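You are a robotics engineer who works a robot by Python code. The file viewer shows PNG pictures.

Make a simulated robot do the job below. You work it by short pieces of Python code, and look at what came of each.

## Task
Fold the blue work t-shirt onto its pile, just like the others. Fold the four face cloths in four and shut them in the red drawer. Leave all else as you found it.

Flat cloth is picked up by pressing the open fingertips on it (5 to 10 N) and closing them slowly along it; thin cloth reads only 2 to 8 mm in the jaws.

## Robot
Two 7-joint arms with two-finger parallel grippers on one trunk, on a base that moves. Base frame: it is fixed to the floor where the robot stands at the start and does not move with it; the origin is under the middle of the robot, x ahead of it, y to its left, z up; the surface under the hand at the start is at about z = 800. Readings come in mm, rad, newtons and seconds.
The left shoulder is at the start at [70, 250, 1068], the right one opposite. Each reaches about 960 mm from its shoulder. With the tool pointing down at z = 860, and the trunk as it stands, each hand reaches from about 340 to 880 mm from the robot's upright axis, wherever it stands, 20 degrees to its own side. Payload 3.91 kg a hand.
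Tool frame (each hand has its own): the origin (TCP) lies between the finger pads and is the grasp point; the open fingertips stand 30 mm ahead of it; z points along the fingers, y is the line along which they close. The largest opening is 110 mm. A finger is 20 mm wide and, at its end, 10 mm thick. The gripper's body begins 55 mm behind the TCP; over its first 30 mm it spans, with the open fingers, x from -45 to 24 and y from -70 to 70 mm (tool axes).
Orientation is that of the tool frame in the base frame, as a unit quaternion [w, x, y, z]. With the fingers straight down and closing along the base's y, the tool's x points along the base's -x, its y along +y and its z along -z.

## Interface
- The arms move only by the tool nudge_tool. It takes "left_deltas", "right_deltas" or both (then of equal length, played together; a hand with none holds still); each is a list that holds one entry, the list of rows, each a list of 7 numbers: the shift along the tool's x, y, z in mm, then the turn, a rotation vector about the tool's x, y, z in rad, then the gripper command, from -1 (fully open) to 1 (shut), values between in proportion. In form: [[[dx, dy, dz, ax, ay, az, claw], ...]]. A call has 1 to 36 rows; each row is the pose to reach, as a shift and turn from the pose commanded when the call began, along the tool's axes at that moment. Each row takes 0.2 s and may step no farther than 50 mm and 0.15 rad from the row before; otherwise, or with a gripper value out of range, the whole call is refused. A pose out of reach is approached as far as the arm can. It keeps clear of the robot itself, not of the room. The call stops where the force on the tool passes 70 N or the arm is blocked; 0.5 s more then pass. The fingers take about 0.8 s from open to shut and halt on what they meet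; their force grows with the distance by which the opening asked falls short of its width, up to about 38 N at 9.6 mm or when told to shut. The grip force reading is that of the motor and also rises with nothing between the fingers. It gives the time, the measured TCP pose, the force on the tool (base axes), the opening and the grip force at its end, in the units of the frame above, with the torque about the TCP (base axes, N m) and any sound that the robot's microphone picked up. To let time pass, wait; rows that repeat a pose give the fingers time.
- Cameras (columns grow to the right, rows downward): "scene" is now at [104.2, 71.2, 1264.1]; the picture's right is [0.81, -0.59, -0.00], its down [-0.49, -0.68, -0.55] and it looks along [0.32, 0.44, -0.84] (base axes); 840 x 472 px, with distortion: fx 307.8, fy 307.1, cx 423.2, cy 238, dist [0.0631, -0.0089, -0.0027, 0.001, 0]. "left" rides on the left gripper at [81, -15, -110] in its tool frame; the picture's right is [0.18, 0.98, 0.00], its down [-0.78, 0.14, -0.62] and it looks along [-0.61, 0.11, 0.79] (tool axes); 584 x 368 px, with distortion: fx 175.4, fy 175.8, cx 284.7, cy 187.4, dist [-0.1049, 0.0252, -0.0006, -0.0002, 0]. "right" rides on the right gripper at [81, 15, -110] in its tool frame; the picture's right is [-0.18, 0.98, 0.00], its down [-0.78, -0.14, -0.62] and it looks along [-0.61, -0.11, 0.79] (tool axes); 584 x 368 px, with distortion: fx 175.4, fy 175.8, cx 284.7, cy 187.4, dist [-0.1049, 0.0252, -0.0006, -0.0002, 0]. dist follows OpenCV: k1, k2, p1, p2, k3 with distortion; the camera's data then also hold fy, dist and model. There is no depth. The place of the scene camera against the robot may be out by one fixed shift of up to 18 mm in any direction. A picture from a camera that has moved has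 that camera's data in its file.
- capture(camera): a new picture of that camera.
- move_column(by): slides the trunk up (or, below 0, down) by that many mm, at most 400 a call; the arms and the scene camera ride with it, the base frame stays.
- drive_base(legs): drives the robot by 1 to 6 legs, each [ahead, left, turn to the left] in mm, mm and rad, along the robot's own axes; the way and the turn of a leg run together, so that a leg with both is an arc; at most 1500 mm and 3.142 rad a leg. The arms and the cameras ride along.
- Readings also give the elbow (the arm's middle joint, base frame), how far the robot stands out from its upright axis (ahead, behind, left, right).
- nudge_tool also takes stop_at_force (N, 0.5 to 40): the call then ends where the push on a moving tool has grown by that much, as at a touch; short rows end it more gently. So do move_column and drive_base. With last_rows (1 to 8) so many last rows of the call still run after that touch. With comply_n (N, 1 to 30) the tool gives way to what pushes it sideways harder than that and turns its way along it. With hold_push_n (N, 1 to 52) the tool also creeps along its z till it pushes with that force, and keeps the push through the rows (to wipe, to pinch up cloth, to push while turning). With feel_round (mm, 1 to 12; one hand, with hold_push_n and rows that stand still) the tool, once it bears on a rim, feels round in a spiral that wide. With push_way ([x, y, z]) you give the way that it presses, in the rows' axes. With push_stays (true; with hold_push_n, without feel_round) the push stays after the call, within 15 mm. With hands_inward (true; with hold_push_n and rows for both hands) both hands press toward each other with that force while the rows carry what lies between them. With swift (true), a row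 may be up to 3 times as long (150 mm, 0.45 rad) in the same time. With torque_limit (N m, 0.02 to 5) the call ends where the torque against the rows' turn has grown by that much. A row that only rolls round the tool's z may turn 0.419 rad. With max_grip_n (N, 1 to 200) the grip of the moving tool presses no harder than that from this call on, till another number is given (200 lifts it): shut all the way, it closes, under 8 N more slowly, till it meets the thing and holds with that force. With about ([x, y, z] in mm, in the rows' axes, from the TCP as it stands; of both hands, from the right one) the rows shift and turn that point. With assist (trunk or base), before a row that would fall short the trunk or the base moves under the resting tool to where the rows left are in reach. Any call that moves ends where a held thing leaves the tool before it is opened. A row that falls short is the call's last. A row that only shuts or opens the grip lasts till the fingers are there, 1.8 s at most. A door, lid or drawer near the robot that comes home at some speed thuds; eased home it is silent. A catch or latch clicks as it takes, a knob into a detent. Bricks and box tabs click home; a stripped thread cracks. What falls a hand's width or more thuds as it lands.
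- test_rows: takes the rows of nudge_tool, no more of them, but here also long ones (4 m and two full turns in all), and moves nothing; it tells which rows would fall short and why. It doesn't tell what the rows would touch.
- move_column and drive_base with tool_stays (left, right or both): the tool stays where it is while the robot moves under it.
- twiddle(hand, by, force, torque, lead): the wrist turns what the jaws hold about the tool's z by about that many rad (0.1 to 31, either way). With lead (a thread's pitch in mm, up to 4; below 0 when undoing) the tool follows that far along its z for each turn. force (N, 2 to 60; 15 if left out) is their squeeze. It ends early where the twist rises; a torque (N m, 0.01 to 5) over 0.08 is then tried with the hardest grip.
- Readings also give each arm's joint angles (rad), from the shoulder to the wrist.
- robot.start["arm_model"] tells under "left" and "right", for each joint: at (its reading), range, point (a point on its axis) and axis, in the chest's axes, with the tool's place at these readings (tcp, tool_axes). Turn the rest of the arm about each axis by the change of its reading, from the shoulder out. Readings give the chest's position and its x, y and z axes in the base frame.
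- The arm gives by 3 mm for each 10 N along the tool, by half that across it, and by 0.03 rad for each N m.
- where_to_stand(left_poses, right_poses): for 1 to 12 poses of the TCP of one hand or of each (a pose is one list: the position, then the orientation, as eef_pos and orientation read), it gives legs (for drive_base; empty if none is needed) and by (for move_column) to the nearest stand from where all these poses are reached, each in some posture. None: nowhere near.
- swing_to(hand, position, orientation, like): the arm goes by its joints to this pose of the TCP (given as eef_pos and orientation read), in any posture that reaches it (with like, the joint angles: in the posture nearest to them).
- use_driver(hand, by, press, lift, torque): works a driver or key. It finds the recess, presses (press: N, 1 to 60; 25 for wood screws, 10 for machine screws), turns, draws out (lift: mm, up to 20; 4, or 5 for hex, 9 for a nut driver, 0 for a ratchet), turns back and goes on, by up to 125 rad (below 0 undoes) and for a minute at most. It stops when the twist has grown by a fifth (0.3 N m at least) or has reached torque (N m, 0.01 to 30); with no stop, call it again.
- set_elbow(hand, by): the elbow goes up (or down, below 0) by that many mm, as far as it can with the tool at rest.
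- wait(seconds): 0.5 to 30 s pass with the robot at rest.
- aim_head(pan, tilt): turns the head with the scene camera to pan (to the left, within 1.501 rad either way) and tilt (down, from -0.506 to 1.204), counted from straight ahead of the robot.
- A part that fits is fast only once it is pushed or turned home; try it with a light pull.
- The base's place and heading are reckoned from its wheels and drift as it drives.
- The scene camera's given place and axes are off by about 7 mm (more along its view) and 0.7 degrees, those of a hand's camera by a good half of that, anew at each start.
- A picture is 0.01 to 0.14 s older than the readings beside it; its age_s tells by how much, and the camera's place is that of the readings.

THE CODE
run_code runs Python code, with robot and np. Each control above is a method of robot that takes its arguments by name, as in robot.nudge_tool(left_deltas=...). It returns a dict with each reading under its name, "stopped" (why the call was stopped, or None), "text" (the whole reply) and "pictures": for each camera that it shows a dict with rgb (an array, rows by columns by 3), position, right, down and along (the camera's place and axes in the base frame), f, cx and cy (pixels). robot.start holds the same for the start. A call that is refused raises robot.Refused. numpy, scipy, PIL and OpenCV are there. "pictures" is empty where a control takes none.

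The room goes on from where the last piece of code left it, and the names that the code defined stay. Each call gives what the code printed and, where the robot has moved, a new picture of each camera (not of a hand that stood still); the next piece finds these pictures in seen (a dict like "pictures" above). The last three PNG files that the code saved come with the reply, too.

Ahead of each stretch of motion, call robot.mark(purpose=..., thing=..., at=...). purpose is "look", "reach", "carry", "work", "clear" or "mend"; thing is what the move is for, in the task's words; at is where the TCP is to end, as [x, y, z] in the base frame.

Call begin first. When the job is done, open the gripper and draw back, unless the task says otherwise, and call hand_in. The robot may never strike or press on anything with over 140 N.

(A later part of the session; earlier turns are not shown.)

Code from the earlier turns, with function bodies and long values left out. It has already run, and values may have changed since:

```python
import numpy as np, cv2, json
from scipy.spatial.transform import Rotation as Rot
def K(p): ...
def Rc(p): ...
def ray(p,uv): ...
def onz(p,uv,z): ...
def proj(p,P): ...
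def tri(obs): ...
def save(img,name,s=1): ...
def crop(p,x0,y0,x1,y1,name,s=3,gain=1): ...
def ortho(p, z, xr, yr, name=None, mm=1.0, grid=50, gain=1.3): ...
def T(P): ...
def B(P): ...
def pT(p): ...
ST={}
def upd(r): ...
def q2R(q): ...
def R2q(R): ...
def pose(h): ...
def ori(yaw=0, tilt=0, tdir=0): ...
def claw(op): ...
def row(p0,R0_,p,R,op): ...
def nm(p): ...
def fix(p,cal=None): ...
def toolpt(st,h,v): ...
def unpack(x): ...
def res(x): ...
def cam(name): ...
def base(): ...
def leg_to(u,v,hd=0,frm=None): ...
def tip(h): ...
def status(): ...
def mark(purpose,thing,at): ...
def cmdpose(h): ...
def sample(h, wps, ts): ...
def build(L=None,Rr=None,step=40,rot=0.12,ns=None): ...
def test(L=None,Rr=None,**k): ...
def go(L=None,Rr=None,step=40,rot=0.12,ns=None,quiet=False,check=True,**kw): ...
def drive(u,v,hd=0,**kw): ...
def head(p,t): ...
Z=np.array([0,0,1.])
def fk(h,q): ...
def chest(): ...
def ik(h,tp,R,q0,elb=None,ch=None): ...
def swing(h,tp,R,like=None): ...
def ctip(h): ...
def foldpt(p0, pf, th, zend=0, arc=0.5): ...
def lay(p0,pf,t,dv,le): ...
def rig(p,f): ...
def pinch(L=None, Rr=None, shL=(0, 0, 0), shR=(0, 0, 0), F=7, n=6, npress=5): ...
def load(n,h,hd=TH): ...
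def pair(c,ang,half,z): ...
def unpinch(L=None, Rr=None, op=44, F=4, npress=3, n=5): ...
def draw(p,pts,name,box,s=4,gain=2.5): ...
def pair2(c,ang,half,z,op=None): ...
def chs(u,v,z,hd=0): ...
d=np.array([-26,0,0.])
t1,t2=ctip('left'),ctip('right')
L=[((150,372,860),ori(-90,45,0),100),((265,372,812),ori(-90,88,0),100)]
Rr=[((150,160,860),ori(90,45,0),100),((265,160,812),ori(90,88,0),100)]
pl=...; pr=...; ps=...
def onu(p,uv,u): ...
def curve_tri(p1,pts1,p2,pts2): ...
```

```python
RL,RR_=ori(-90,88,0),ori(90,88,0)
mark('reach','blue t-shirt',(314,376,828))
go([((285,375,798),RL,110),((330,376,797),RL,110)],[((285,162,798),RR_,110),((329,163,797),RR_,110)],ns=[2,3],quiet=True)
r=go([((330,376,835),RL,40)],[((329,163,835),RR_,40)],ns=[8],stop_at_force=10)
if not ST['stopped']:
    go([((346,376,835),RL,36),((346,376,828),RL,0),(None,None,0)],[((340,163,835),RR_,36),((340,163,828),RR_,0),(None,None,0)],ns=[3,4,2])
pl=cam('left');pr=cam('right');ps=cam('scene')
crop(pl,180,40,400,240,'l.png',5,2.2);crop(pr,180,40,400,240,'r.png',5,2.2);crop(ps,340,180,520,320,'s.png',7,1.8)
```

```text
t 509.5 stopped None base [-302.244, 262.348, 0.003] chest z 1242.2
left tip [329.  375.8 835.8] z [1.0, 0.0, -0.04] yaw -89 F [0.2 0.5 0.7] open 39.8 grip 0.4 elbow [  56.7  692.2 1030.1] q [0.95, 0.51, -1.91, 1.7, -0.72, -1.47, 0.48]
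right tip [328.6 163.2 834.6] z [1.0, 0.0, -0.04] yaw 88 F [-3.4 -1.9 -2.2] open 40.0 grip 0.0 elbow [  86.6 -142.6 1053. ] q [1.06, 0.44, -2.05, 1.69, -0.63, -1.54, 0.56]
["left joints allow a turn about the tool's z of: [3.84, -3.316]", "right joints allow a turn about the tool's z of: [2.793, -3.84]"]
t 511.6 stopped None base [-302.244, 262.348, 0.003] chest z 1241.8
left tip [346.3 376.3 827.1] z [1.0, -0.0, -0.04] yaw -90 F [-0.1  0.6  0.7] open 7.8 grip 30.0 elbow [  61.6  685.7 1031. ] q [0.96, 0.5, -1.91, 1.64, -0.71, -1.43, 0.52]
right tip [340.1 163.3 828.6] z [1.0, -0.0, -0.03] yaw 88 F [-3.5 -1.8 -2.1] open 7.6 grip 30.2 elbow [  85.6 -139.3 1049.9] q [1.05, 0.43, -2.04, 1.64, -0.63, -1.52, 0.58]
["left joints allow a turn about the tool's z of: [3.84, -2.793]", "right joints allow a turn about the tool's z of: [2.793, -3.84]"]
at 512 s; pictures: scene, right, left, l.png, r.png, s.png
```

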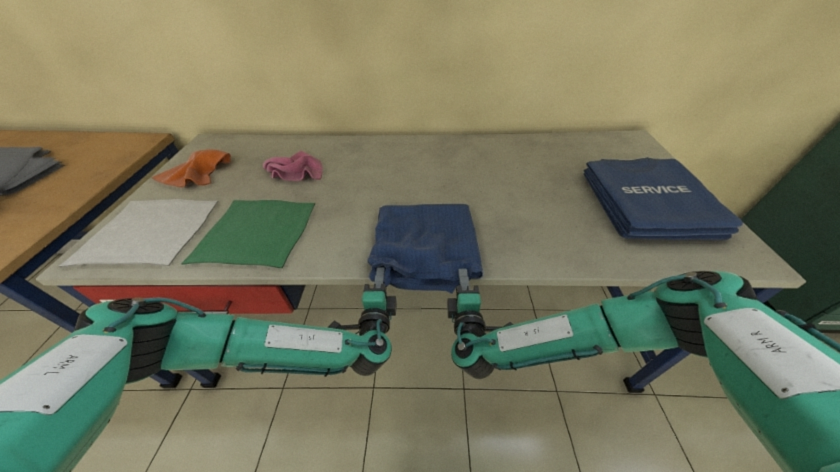

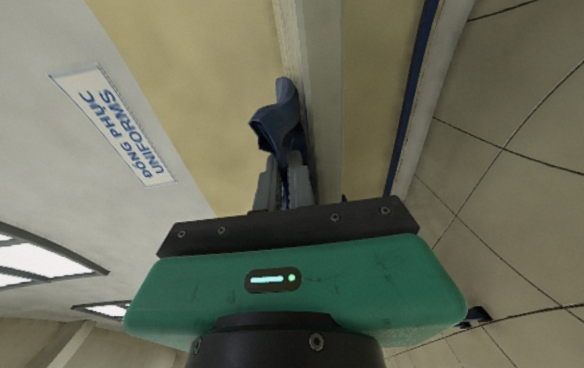

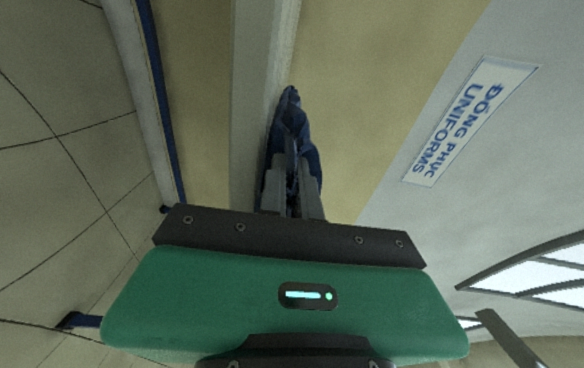

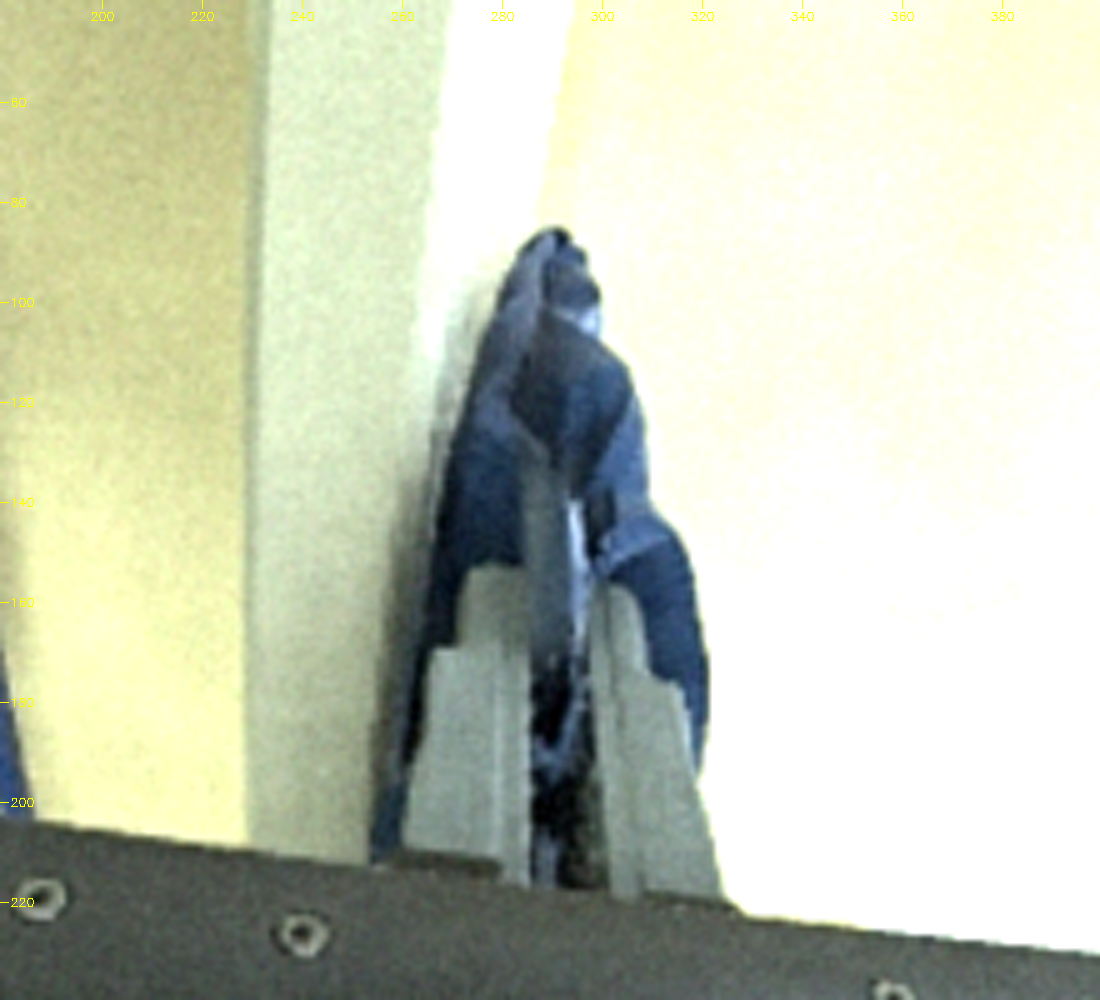

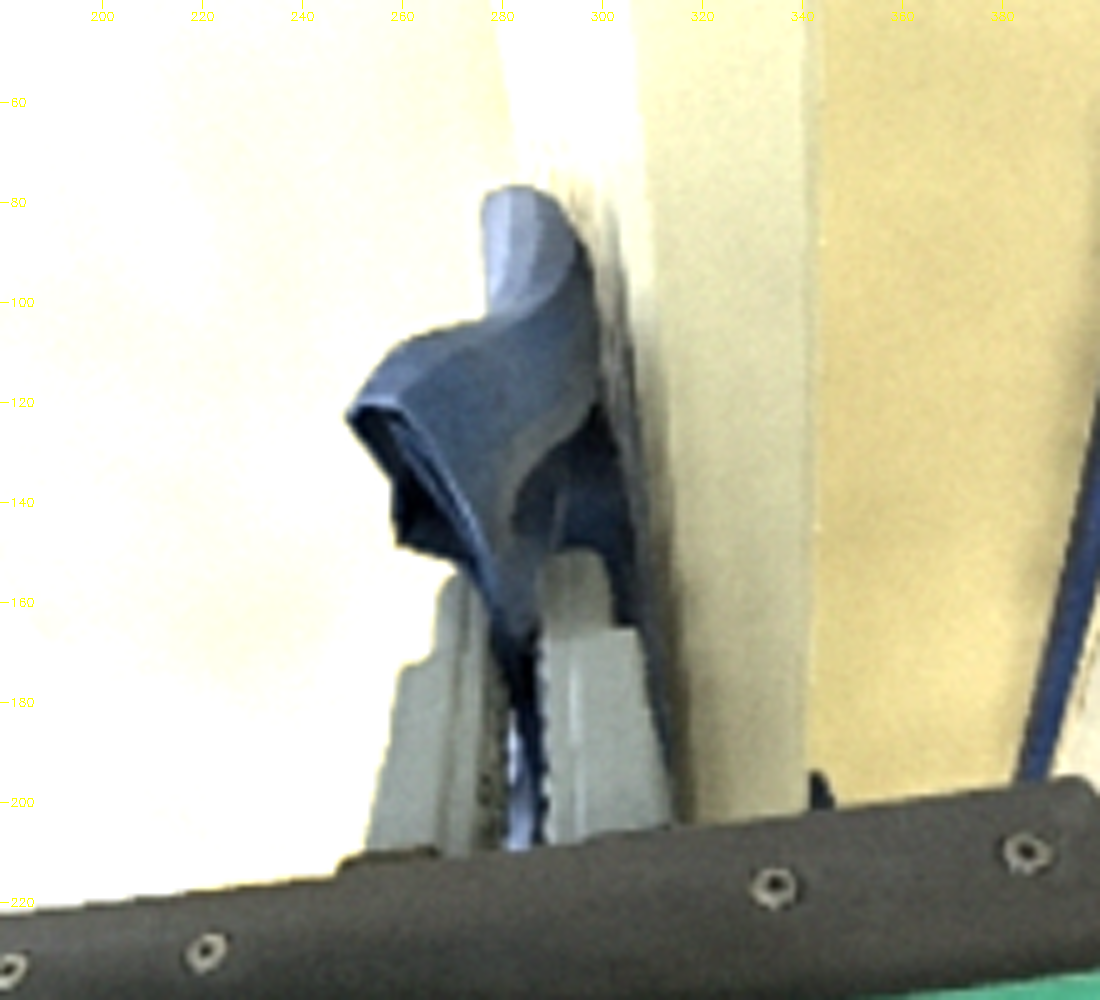

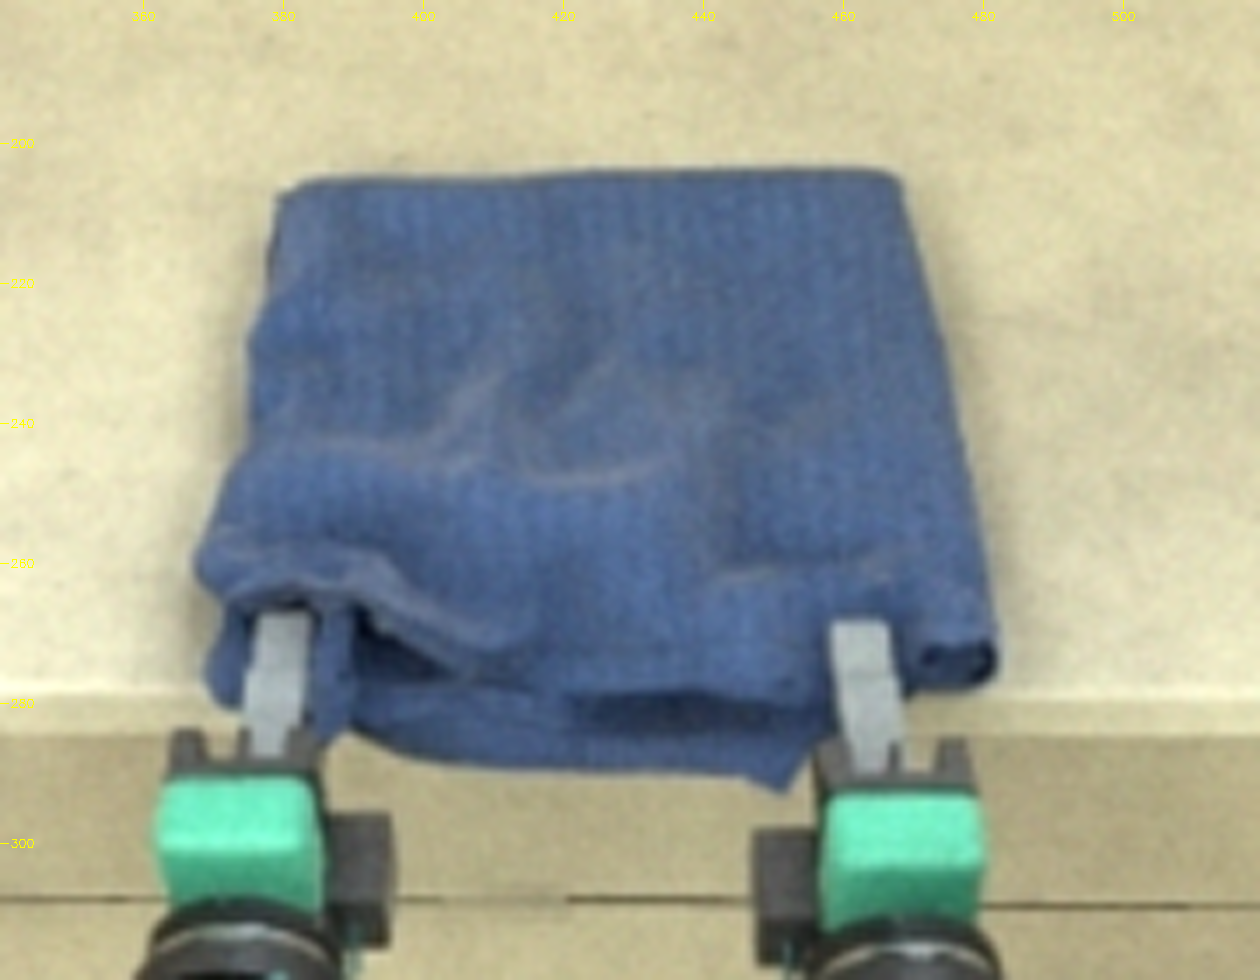

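```python
def low(P,a,op,yaw=-90,cmd=None):
    n=np.array([np.cos(np.radians(a)),0,np.sin(np.radians(a))])
    return (np.array(P,float)+op/2*n,ori(yaw,a,0),op if cmd is None else cmd)
mark('mend','blue t-shirt',(337,374,835))
W=[low((344,376,823),82,40),low((346,375,822),64,70),low((359,374,818),60,70)]
go(W,None,ns=[3,4,3],quiet=True)
pl=cam('left');ps=cam('scene');status()
crop(pl,180,40,400,240,'l.png',5,2.2);crop(ps,340,180,520,320,'s.png',7,1.8)
```

```text
t 515.4 stopped None base [-302.244, 262.348, 0.003] chest z 1242.1
left tip [376.7 373.7 849. ] z [0.87, 0.0, -0.5] yaw -90 F [-0.4  0.7  0.4] open 70.0 grip 0.1 elbow [  86.4  705.7 1092.9] q [1.14, 0.56, -1.79, 1.77, -0.03, -1.21, 0.2]
right tip [340.2 163.2 828.7] z [1.0, -0.0, -0.03] yaw 88 F [-3.5 -1.8 -1.9] open 7.6 grip 29.9 elbow [  85.6 -139.3 1049.9] q [1.05, 0.43, -2.04, 1.64, -0.63, -1.52, 0.58]
["left joints allow a turn about the tool's z of: [3.84, -4.189]"]
at 516 s; pictures: scene, left, l.png, s.png
```

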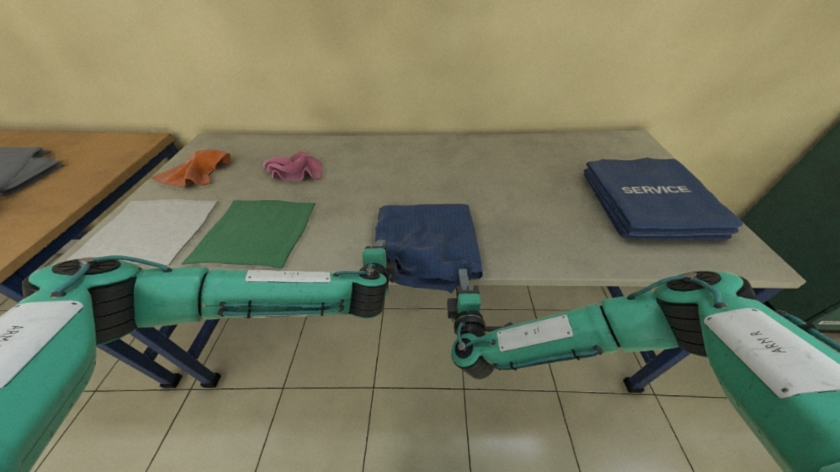

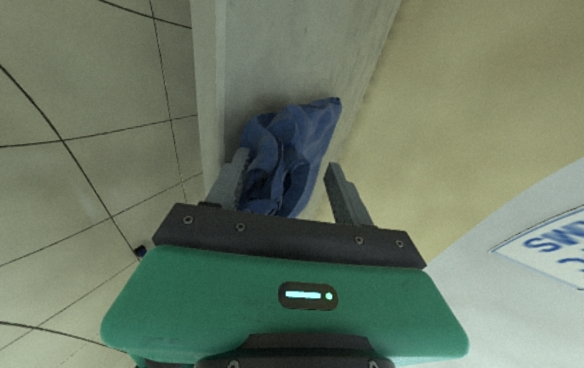

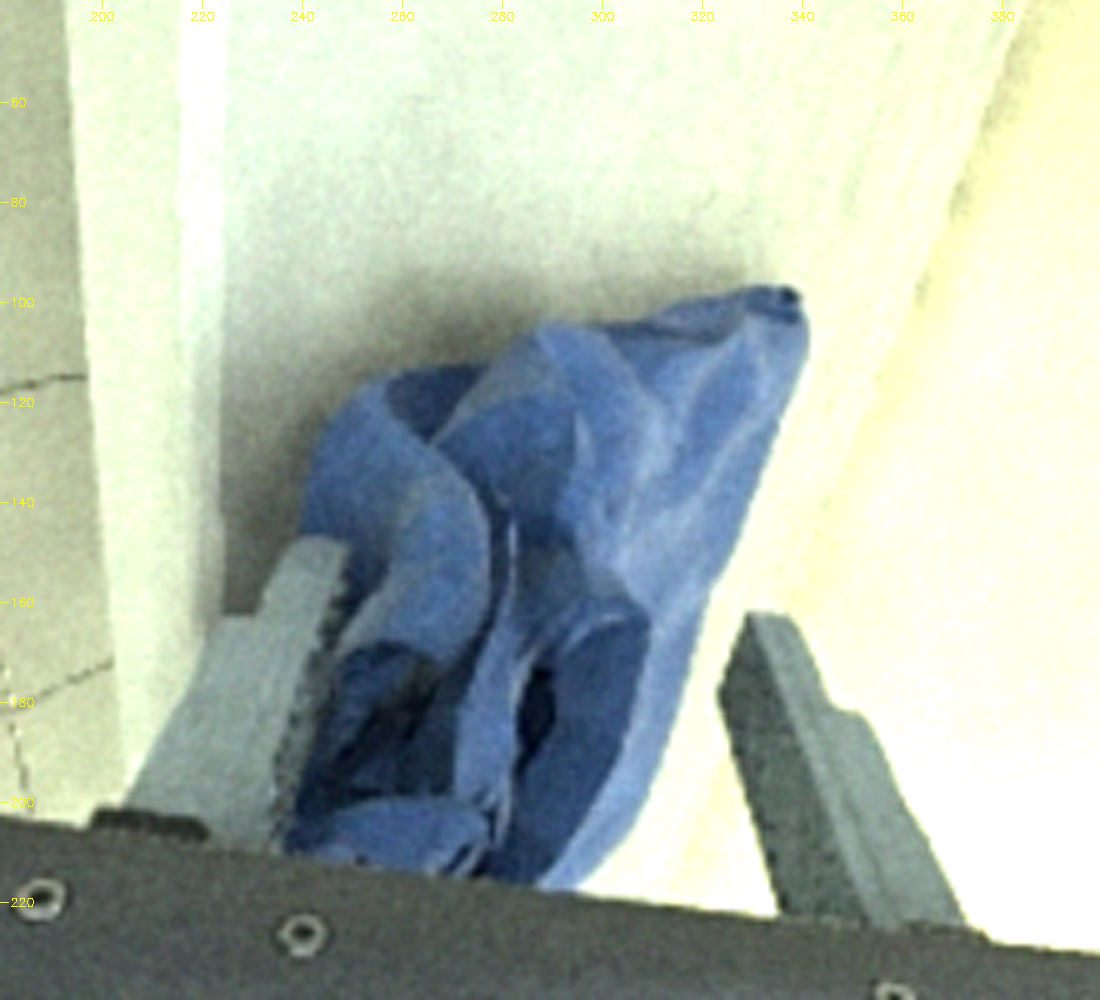

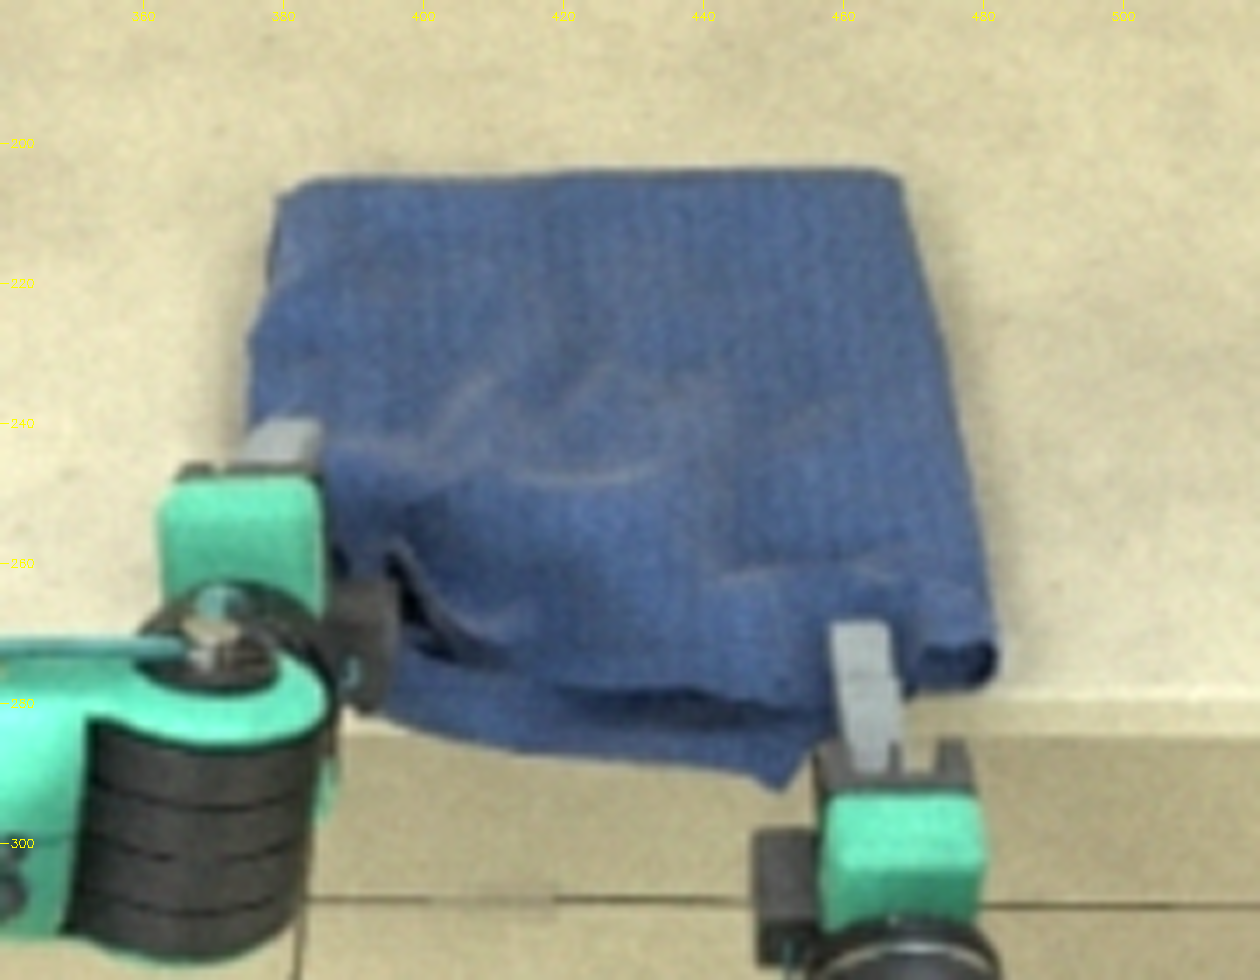

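```python
curve_tri(ps,[(395,257),(399,263),(404,269)],pl,[(293,168),(304,162),(309,168),(306,185),(298,203),(287,217)])
def onv(p,uv,v):
    d=ray(p,uv)[0];o=np.array(p['position']);return o+d*(v-o[1])/d[1]
for uv in[(304,162),(309,168),(293,168),(248,170),(265,172),(240,200)]:print(uv,onv(pl,uv,385).round(),onv(pl,uv,372).round())
```

```text
(395, 257) [287. 217.] [358. 333. 867.] [0.4, 0.4]
(399, 263) [287. 217.] [354. 327. 861.] [9.4, 9.4]
(404, 269) [287. 217.] [351. 319. 854.] [19.0, 19.0]
(304, 162) [375. 385. 863.] [399. 372. 856.]
(309, 168) [370. 385. 870.] [392. 372. 864.]
(293, 168) [360. 385. 861.] [380. 372. 853.]
(248, 170) [332. 385. 839.] [348. 372. 827.]
(265, 172) [339. 385. 849.] [356. 372. 838.]
(240, 200) [306. 385. 855.] [316. 372. 846.]
at 516 s; pictures: none, as the robot has not moved
```

```python
W=[low((362,374,817),50,66),low((362,374,817),52,36),low((360,374,818),58,8,cmd=0),(None,None,0)]
go(W,None,ns=[3,4,4,2])
pl=cam('left');ps=cam('scene')
crop(pl,180,40,400,240,'l.png',5,2.2);crop(ps,340,180,520,320,'s.png',7,1.8)
```

```text
t 518.4 stopped None base [-302.244, 262.348, 0.003] chest z 1242.5
left tip [361.6 374.5 821. ] z [0.85, 0.0, -0.53] yaw -91 F [0.3 0.7 0.9] open 9.0 grip 38.1 elbow [  80.5  704.9 1081.2] q [1.11, 0.55, -1.81, 1.76, -0.04, -1.2, 0.21]
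right tip [340.2 163.2 828.7] z [1.0, -0.0, -0.03] yaw 88 F [-3.5 -1.8 -1.9] open 7.6 grip 29.9 elbow [  85.6 -139.3 1049.9] q [1.05, 0.43, -2.04, 1.64, -0.63, -1.52, 0.58]
["left joints allow a turn about the tool's z of: [3.84, -4.189]"]
at 519 s; pictures: scene, left, l.png, s.png
```

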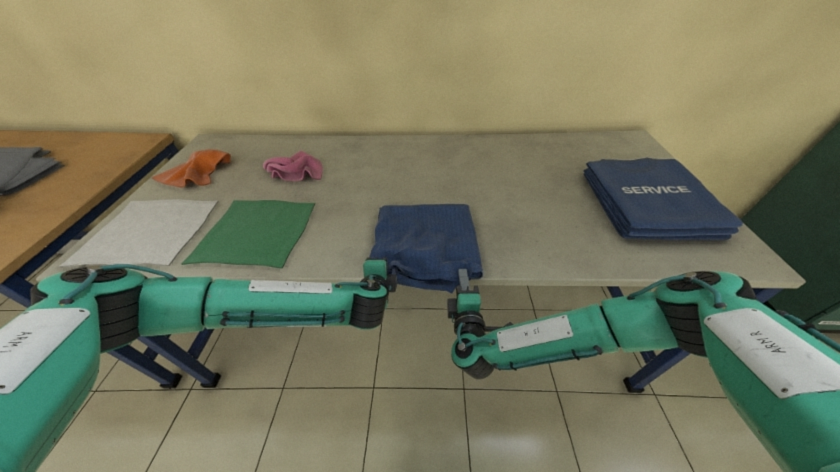

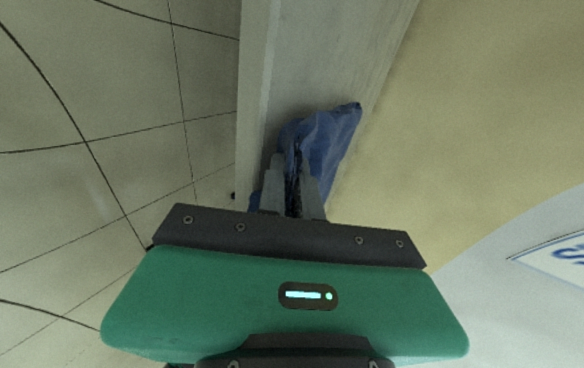

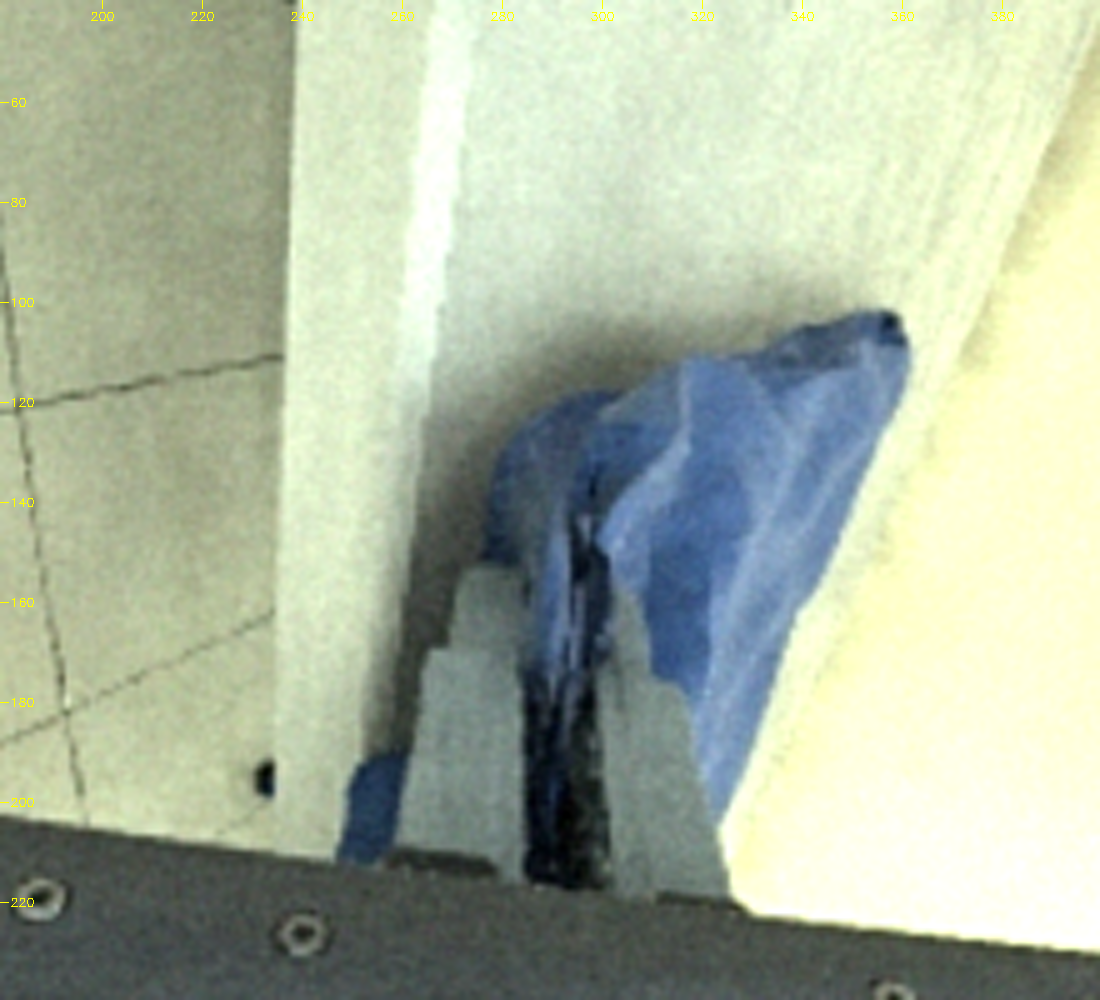

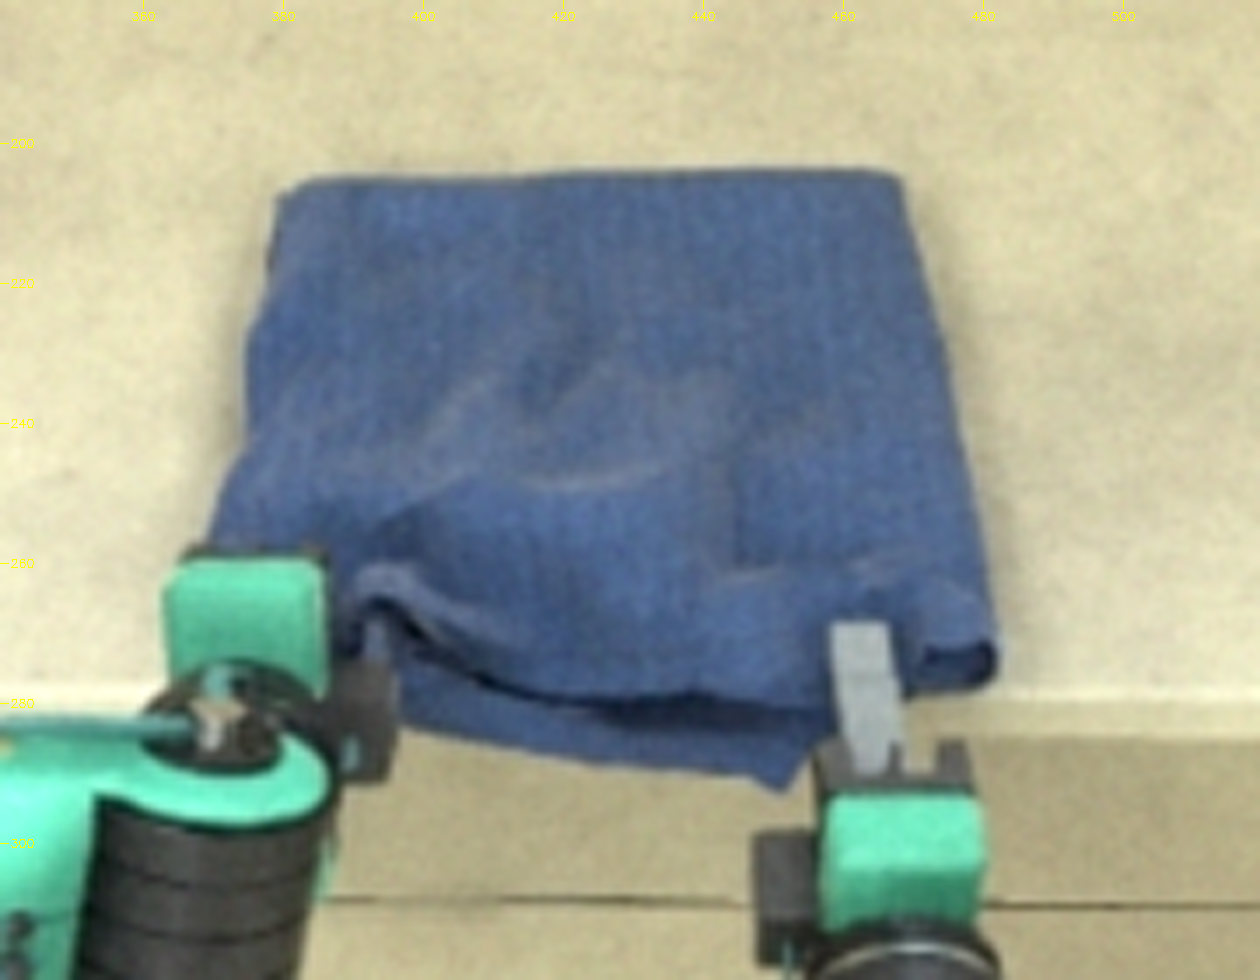

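```python
L=[((372,375,880),ori(-90,55,0),0),((400,376,980),ori(-90,35,0),0),((430,377,1080),ori(-90,15,0),0),((420,377,1190),ori(-90,0,0),0)]
Rr=[((358,162,882),ori(90,66,0),0),((396,161,981),ori(90,38,0),0),((430,160,1080),ori(90,15,0),0),((420,160,1190),ori(90,0,0),0)]
if test(L,Rr,ns=[4,5,5,6]):
    mark('carry','blue t-shirt',(420,377,1220))
    go(L,Rr,ns=[4,5,5,6])
    pl=cam('left');pr=cam('right');ps=cam('scene')
    crop(ps,300,20,560,280,'s.png',5,1.6);save(np.clip(np.vstack([pl['rgb'],pr['rgb']])*1.8,0,255).astype(np.uint8),'h.png')
for ub,zc in[(180,1243),(200,1300),(220,1300)]:
    q=np.array(ST['left_joint angles']);print(ub,zc)
    for u,z,lean in[(700,1190,0),(485,1165,10),(520,1100,20),(600,1010,30),(680,930,40),(745,880,45),(820,920,35)]:
        R=ori(-90,lean,180);ch=chs(ub,-435,zc);q,e,el=ik('left',(u,-327,z),R,q,None,ch);a,b,_=fk('left',q);er=np.degrees(Rot.from_matrix((ch[1]@b).T@R).magnitude())
        print('  ',u,z,lean,np.round(q,2).tolist(),round(e,1),round(er,1),el.round().tolist())
```

```text
20 rows: every row is in reach
t 523.0 stopped None base [-302.244, 262.348, 0.003] chest z 1242.1
left tip [ 420.7  376.8 1190.3] z [-0.0, -0.0, -1.0] yaw -90 F [-0.1  0.1 -0.8] open 9.0 grip 38.4 elbow [ 148.5  616.4 1317. ] q [1.76, 0.31, -1.43, 1.08, 1.64, -1.83, -0.78]
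right tip [ 420.2  160.6 1190.6] z [-0.0, 0.0, -1.0] yaw 90 F [ 0.5 -0.6  0. ] open 7.6 grip 29.7 elbow [ 146.7  -84.7 1334.9] q [1.81, 0.29, -1.53, 1.07, 1.72, -1.78, -0.78]
["left joints allow a turn about the tool's z of: [2.094, -3.84]", "right joints allow a turn about the tool's z of: [3.84, -2.094]"]
180 1243
   700 1190 0 [1.78, 0.58, -1.38, 1.85, 1.83, -1.81, -0.25] 0.0 0.0 [592.0, 15.0, 1318.0]
   485 1165 10 [1.83, 0.65, -1.35, 2.36, 2.16, -1.65, 0.21] 0.0 0.0 [575.0, 36.0, 1332.0]
   520 1100 20 [1.65, 0.66, -1.46, 2.24, 2.07, -1.64, 0.04] 0.0 0.0 [582.0, 42.0, 1273.0]
   600 1010 30 [1.48, 0.61, -1.58, 1.91, 1.99, -1.68, -0.25] 0.0 0.0 [594.0, 24.0, 1213.0]
   680 930 40 [1.36, 0.46, -1.63, 1.46, 1.99, -1.77, -0.54] 0.0 0.0 [614.0, -28.0, 1166.0]
   745 880 45 [1.3, 0.28, -1.66, 1.02, 1.97, -1.88, -0.8] 0.0 0.0 [630.0, -95.0, 1138.0]
   820 920 35 [1.4, 0.21, -1.66, 0.84, 1.9, -1.86, -0.91] 0.0 0.0 [645.0, -125.0, 1175.0]
200 1300
   700 1190 0 [1.69, 0.62, -1.41, 1.97, 1.75, -1.74, -0.19] 0.0 0.0 [611.0, 27.0, 1345.0]
   485 1165 10 [1.71, 0.64, -1.4, 2.46, 2.01, -1.59, 0.28] 0.0 0.0 [606.0, 33.0, 1351.0]
   520 1100 20 [1.54, 0.67, -1.52, 2.31, 1.92, -1.58, 0.08] 0.0 0.0 [602.0, 43.0, 1293.0]
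   600 1010 30 [1.38, 0.62, -1.62, 1.94, 1.88, -1.61, -0.24] 0.0 0.0 [607.0, 27.0, 1237.0]
   680 930 40 [1.27, 0.47, -1.65, 1.47, 1.92, -1.7, -0.56] 0.0 0.0 [625.0, -27.0, 1191.0]
   745 880 45 [1.22, 0.28, -1.67, 1.01, 1.92, -1.81, -0.82] 0.0 0.0 [640.0, -97.0, 1164.0]
   820 920 35 [1.32, 0.22, -1.66, 0.88, 1.85, -1.78, -0.9] 0.0 0.0 [657.0, -119.0, 1201.0]
220 1300
   700 1190 0 [1.7, 0.63, -1.41, 2.03, 1.77, -1.73, -0.15] 0.0 0.0 [628.0, 31.0, 1347.0]
   485 1165 10 [2.48, 0.49, -2.11, 2.49, 2.33, -0.99, -0.08] 3.0 0.7 [525.0, -17.0, 1581.0]
   520 1100 20 [2.25, 0.46, -2.25, 2.36, 2.25, -0.97, -0.21] 0.0 0.0 [587.0, -25.0, 1521.0]
   600 1010 30 [1.95, 0.42, -2.31, 2.0, 2.28, -1.08, -0.48] 0.0 0.0 [646.0, -40.0, 1425.0]
   680 930 40 [1.68, 0.33, -2.29, 1.54, 2.37, -1.3, -0.76] 0.0 0.0 [678.0, -75.0, 1329.0]
   745 880 45 [1.5, 0.2, -2.28, 1.11, 2.42, -1.51, -0.95] 0.0 0.0 [688.0, -123.0, 1260.0]
   820 920 35 [1.58, 0.17, -2.26, 1.0, 2.38, -1.5, -0.99] 0.0 0.0 [692.0, -136.0, 1290.0]
at 524 s; pictures: scene, right, left, s.png, h.png
```

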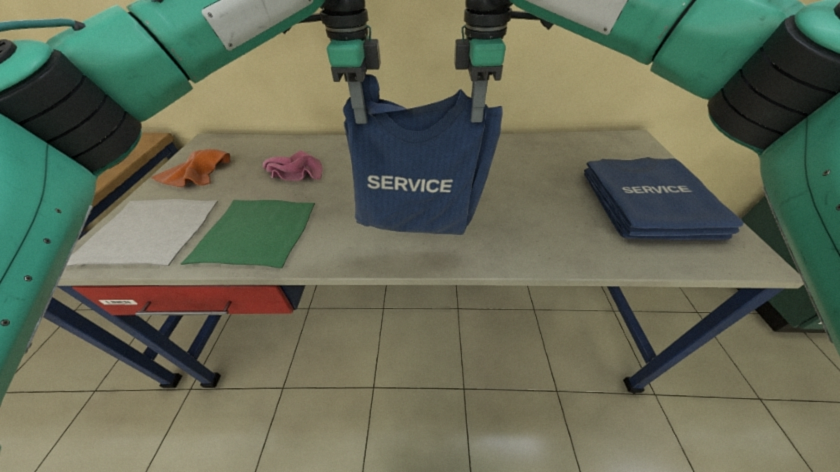

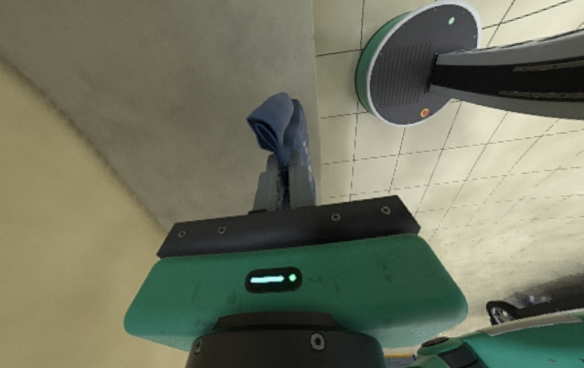

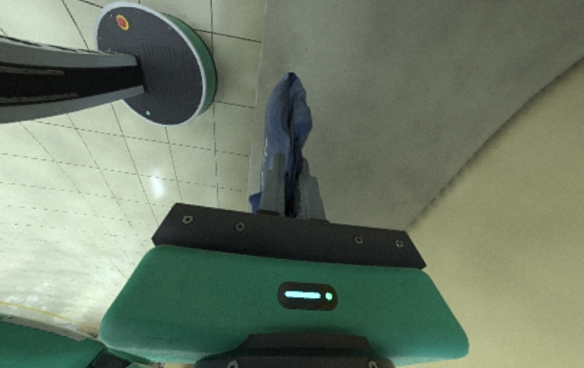

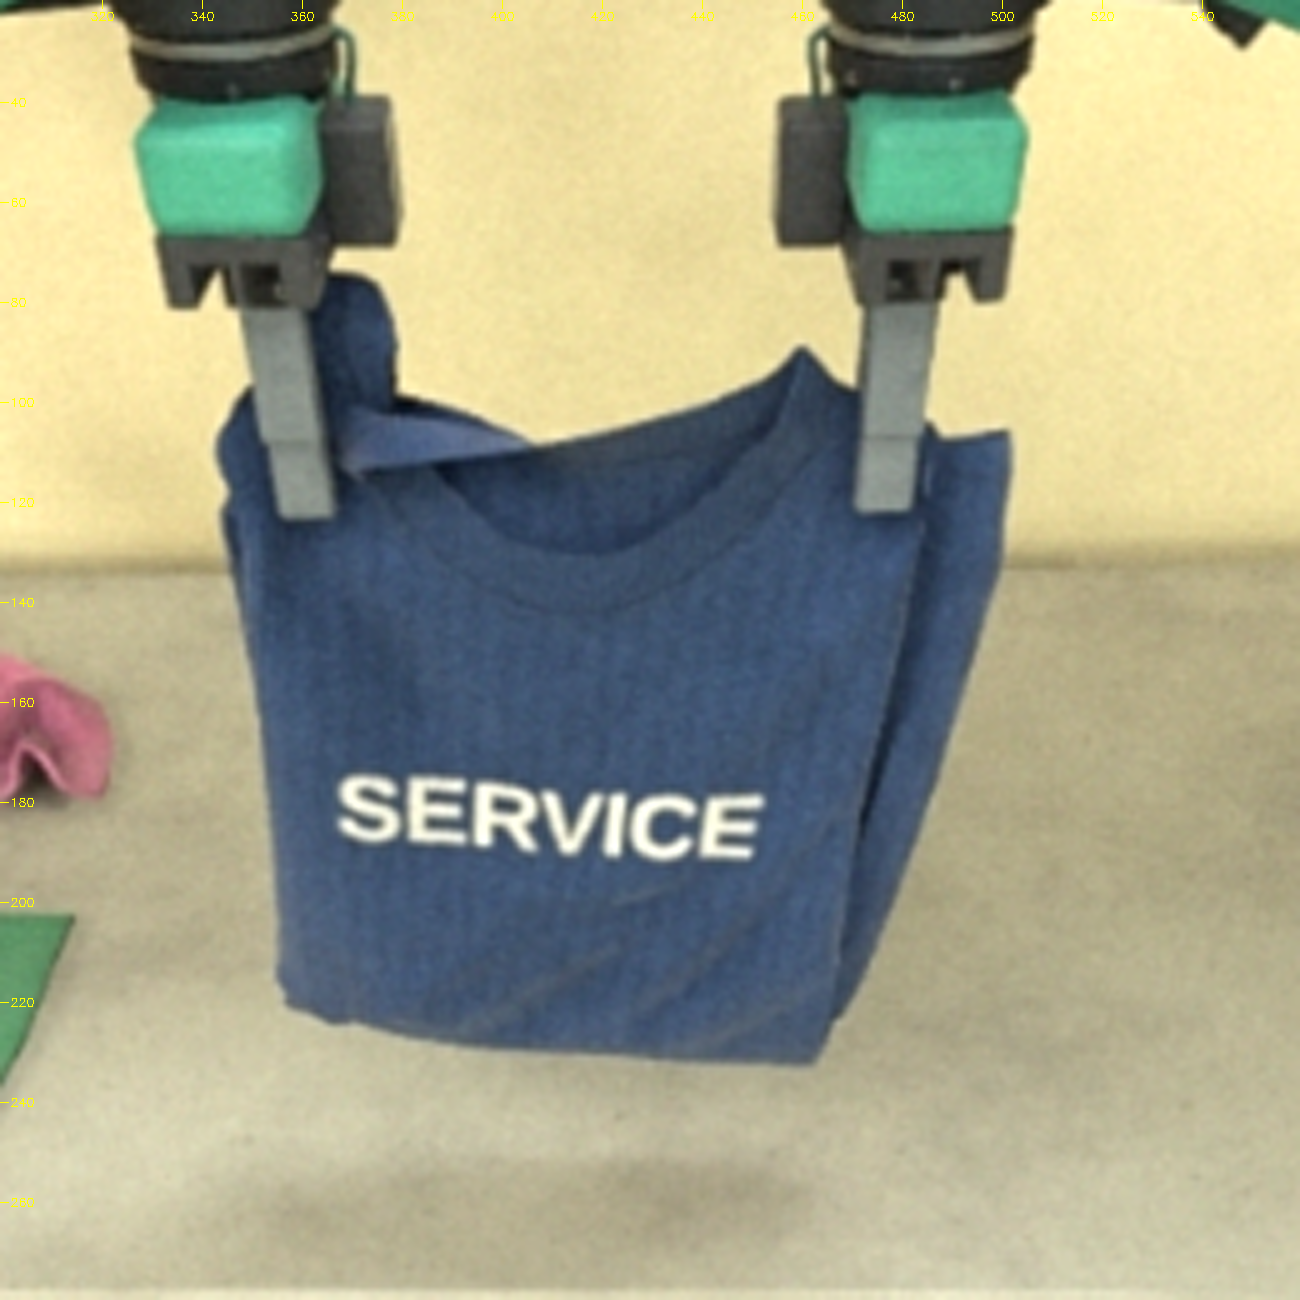

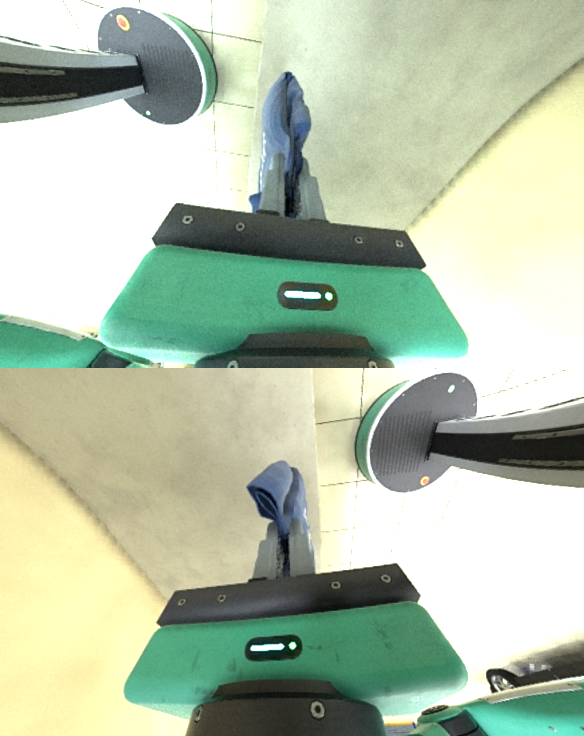

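```python
for n,uv in[('BL',(356,219)),('BLm',(390,227)),('BR',(463,232)),('BR2',(468,222)),('TL',(344,118)),('TR sh',(485,110)),('TR hem',(501,106)),('neckR',(460,89)),('S',(367,181)),('E',(452,186)),('tipL',(360,124)),('tipR',(477,122)),('midL',(351,170)),('midR',(490,170))]:
    print(n,onu(ps,uv,415).round())
ortho(ps,862,(400,900),(-660,-220),'o.png',0.5,50,1.8)
```

```text
BL [415. 426. 946.]
BLm [415. 345. 918.]
BR [415. 159. 897.]
BR2 [415. 149. 931.]
TL [ 415.  403. 1198.]
TR sh [ 415.  144. 1208.]
TR hem [ 415.  117. 1215.]
neckR [ 415.  192. 1245.]
S [ 415.  382. 1058.]
E [ 415.  195. 1042.]
tipL [ 415.  376. 1186.]
tipR [ 415.  156. 1187.]
midL [ 415.  412. 1086.]
midR [ 415.  117. 1081.]
at 524 s; pictures: o.png
```

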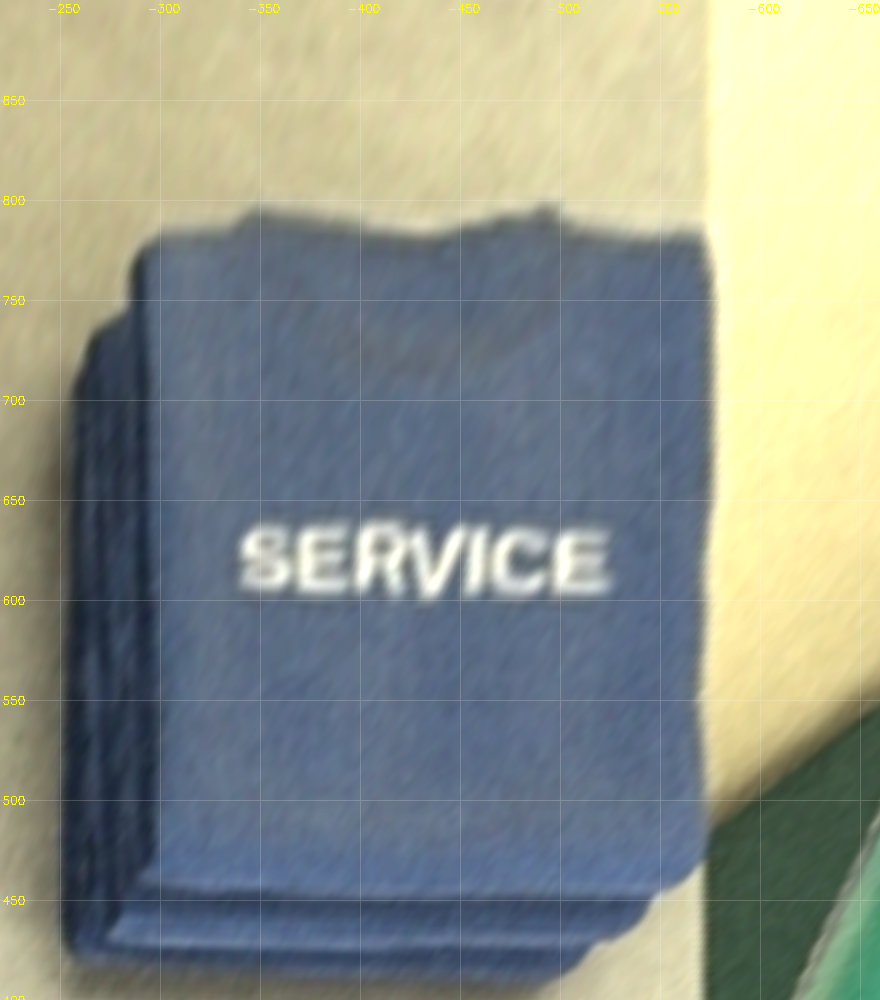

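```python
print(onz(ps,(626,388),0),onz(ps,(644,392),0),onz(ps,(633,393),0),onz(ps,(172,388),0),onz(ps,(210,388),0))
print([l for l in ST['text'].split('\n') if l.startswith('stands')])
crop(ps,580,270,800,410,'s.png',5,1.8)
def lay(c,a,roll=6,half=108,op=None):
    Ry=Rot.from_euler('y',np.radians(a)).as_matrix()   # fingers lean toward -u
    Rx=Rot.from_euler('x',np.radians(-roll)).as_matrix()
    e=Ry@Rx@np.array([0,1.,0]);c=np.array(c,float)
    return (c+half*e,Ry@Rx@ori(-90),op),(c-half*e,Ry@Rx@ori(90),op)
a,b=lay((500,-433,1170),10);print(a[0],a[1][:,2],b[0])
for ub,vb,zc in[(190,-320,1243),(190,-320,1300)]:
  for i,h in enumerate(('left','right')):
    q=np.array(ST[h+'_joint angles']);print(ub,zc,h)
    for u,z,lean in[(700,1190,0),(490,1165,10),(520,1100,20),(600,1010,30),(680,930,40),(745,880,45),(820,920,35)]:
        t,R,_=lay((u,-433,z),lean)[i];ch=chs(ub,vb,zc);q,e,el=ik(h,t,R,q,None,ch);a,b,_=fk(h,q);er=np.degrees(Rot.from_matrix((ch[1]@b).T@R).magnitude())
        print('  ',u,z,lean,np.round(q,2).tolist(),round(e,1),round(er,1),el.round().tolist())
```

```text
[ 342.3 -599.7    0. ] [ 327.8 -666.     0. ] [ 322.8 -619.     0. ] [ 358.3 1380.4    0. ] [ 353.1 1216.7    0. ]
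['stands out: [780.0, 290.0, 430.0, 420.0]']
[ 498.  -325.6 1158.9] [-0.2 -0.1 -1. ] [ 502.  -540.4 1181.1]
190 1243 left
   700 1190 0 [1.74, 0.37, -1.36, 1.78, 1.79, -1.69, -0.11] 0.0 0.0 [640.0, 52.0, 1310.0]
   490 1165 10 [1.75, 0.35, -1.33, 2.25, 2.02, -1.54, 0.38] 0.0 0.0 [641.0, 46.0, 1316.0]
   520 1100 20 [1.58, 0.39, -1.43, 2.15, 1.98, -1.51, 0.22] 0.0 0.0 [642.0, 62.0, 1250.0]
   600 1010 30 [1.41, 0.39, -1.52, 1.84, 1.95, -1.55, -0.1] 0.0 0.0 [637.0, 62.0, 1183.0]
   680 930 40 [1.29, 0.29, -1.56, 1.4, 1.99, -1.66, -0.41] 0.0 0.0 [639.0, 21.0, 1135.0]
   745 880 45 [1.24, 0.13, -1.58, 0.96, 1.99, -1.78, -0.67] 0.0 0.0 [643.0, -42.0, 1114.0]
   820 920 35 [1.35, 0.05, -1.58, 0.77, 1.92, -1.78, -0.79] 0.0 0.0 [656.0, -73.0, 1156.0]
190 1243 right
   700 1190 0 [1.91, 0.79, -1.51, 1.92, 1.86, -1.87, -0.41] 0.0 0.0 [542.0, -843.0, 1341.0]
   490 1165 10 [2.0, 0.94, -1.48, 2.42, 2.24, -1.78, -0.04] 0.0 0.0 [493.0, -884.0, 1348.0]
   520 1100 20 [1.82, 0.91, -1.6, 2.31, 2.12, -1.75, -0.16] 0.0 0.0 [515.0, -878.0, 1305.0]
   600 1010 30 [1.62, 0.8, -1.73, 1.98, 1.99, -1.76, -0.41] 0.0 0.0 [554.0, -848.0, 1254.0]
   680 930 40 [1.48, 0.62, -1.78, 1.53, 1.98, -1.82, -0.69] 0.0 0.0 [598.0, -790.0, 1206.0]
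   745 880 45 [1.39, 0.43, -1.81, 1.1, 1.96, -1.91, -0.93] 0.0 0.0 [628.0, -723.0, 1171.0]
   820 920 35 [1.48, 0.36, -1.8, 0.95, 1.89, -1.88, -1.02] 0.0 0.0 [642.0, -697.0, 1202.0]
190 1300 left
   700 1190 0 [1.64, 0.38, -1.4, 1.83, 1.7, -1.64, -0.1] 0.0 0.0 [643.0, 57.0, 1331.0]
   490 1165 10 [1.62, 0.35, -1.39, 2.29, 1.86, -1.52, 0.4] 0.0 0.0 [647.0, 44.0, 1323.0]
   520 1100 20 [1.46, 0.4, -1.48, 2.16, 1.83, -1.49, 0.21] 0.0 0.0 [640.0, 63.0, 1261.0]
   600 1010 30 [1.31, 0.39, -1.55, 1.81, 1.85, -1.52, -0.14] 0.0 0.0 [630.0, 60.0, 1202.0]
   680 930 40 [1.2, 0.26, -1.56, 1.33, 1.91, -1.64, -0.48] 0.0 0.0 [630.0, 12.0, 1159.0]
   745 880 45 [1.16, 0.07, -1.58, 0.82, 1.92, -1.76, -0.77] 0.0 0.0 [633.0, -64.0, 1142.0]
   820 920 35 [1.27, -0.0, -1.58, 0.65, 1.86, -1.74, -0.88] 0.0 0.0 [647.0, -94.0, 1183.0]
190 1300 right
   700 1190 0 [1.82, 0.81, -1.55, 1.98, 1.77, -1.79, -0.39] 0.0 0.0 [544.0, -850.0, 1371.0]
   490 1165 10 [1.87, 0.95, -1.54, 2.49, 2.07, -1.71, -0.02] 0.0 0.0 [501.0, -886.0, 1374.0]
   520 1100 20 [1.7, 0.92, -1.66, 2.33, 1.96, -1.69, -0.17] 0.0 0.0 [519.0, -879.0, 1331.0]
   600 1010 30 [1.53, 0.79, -1.76, 1.96, 1.89, -1.69, -0.44] 0.0 0.0 [557.0, -845.0, 1282.0]
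   680 930 40 [1.39, 0.59, -1.8, 1.47, 1.91, -1.77, -0.73] 0.0 0.0 [599.0, -780.0, 1232.0]
   745 880 45 [1.3, 0.38, -1.82, 1.0, 1.9, -1.86, -0.99] 0.0 0.0 [627.0, -705.0, 1195.0]
   820 920 35 [1.39, 0.32, -1.8, 0.86, 1.84, -1.82, -1.07] 0.0 0.0 [642.0, -682.0, 1227.0]
at 524 s; pictures: s.png
```

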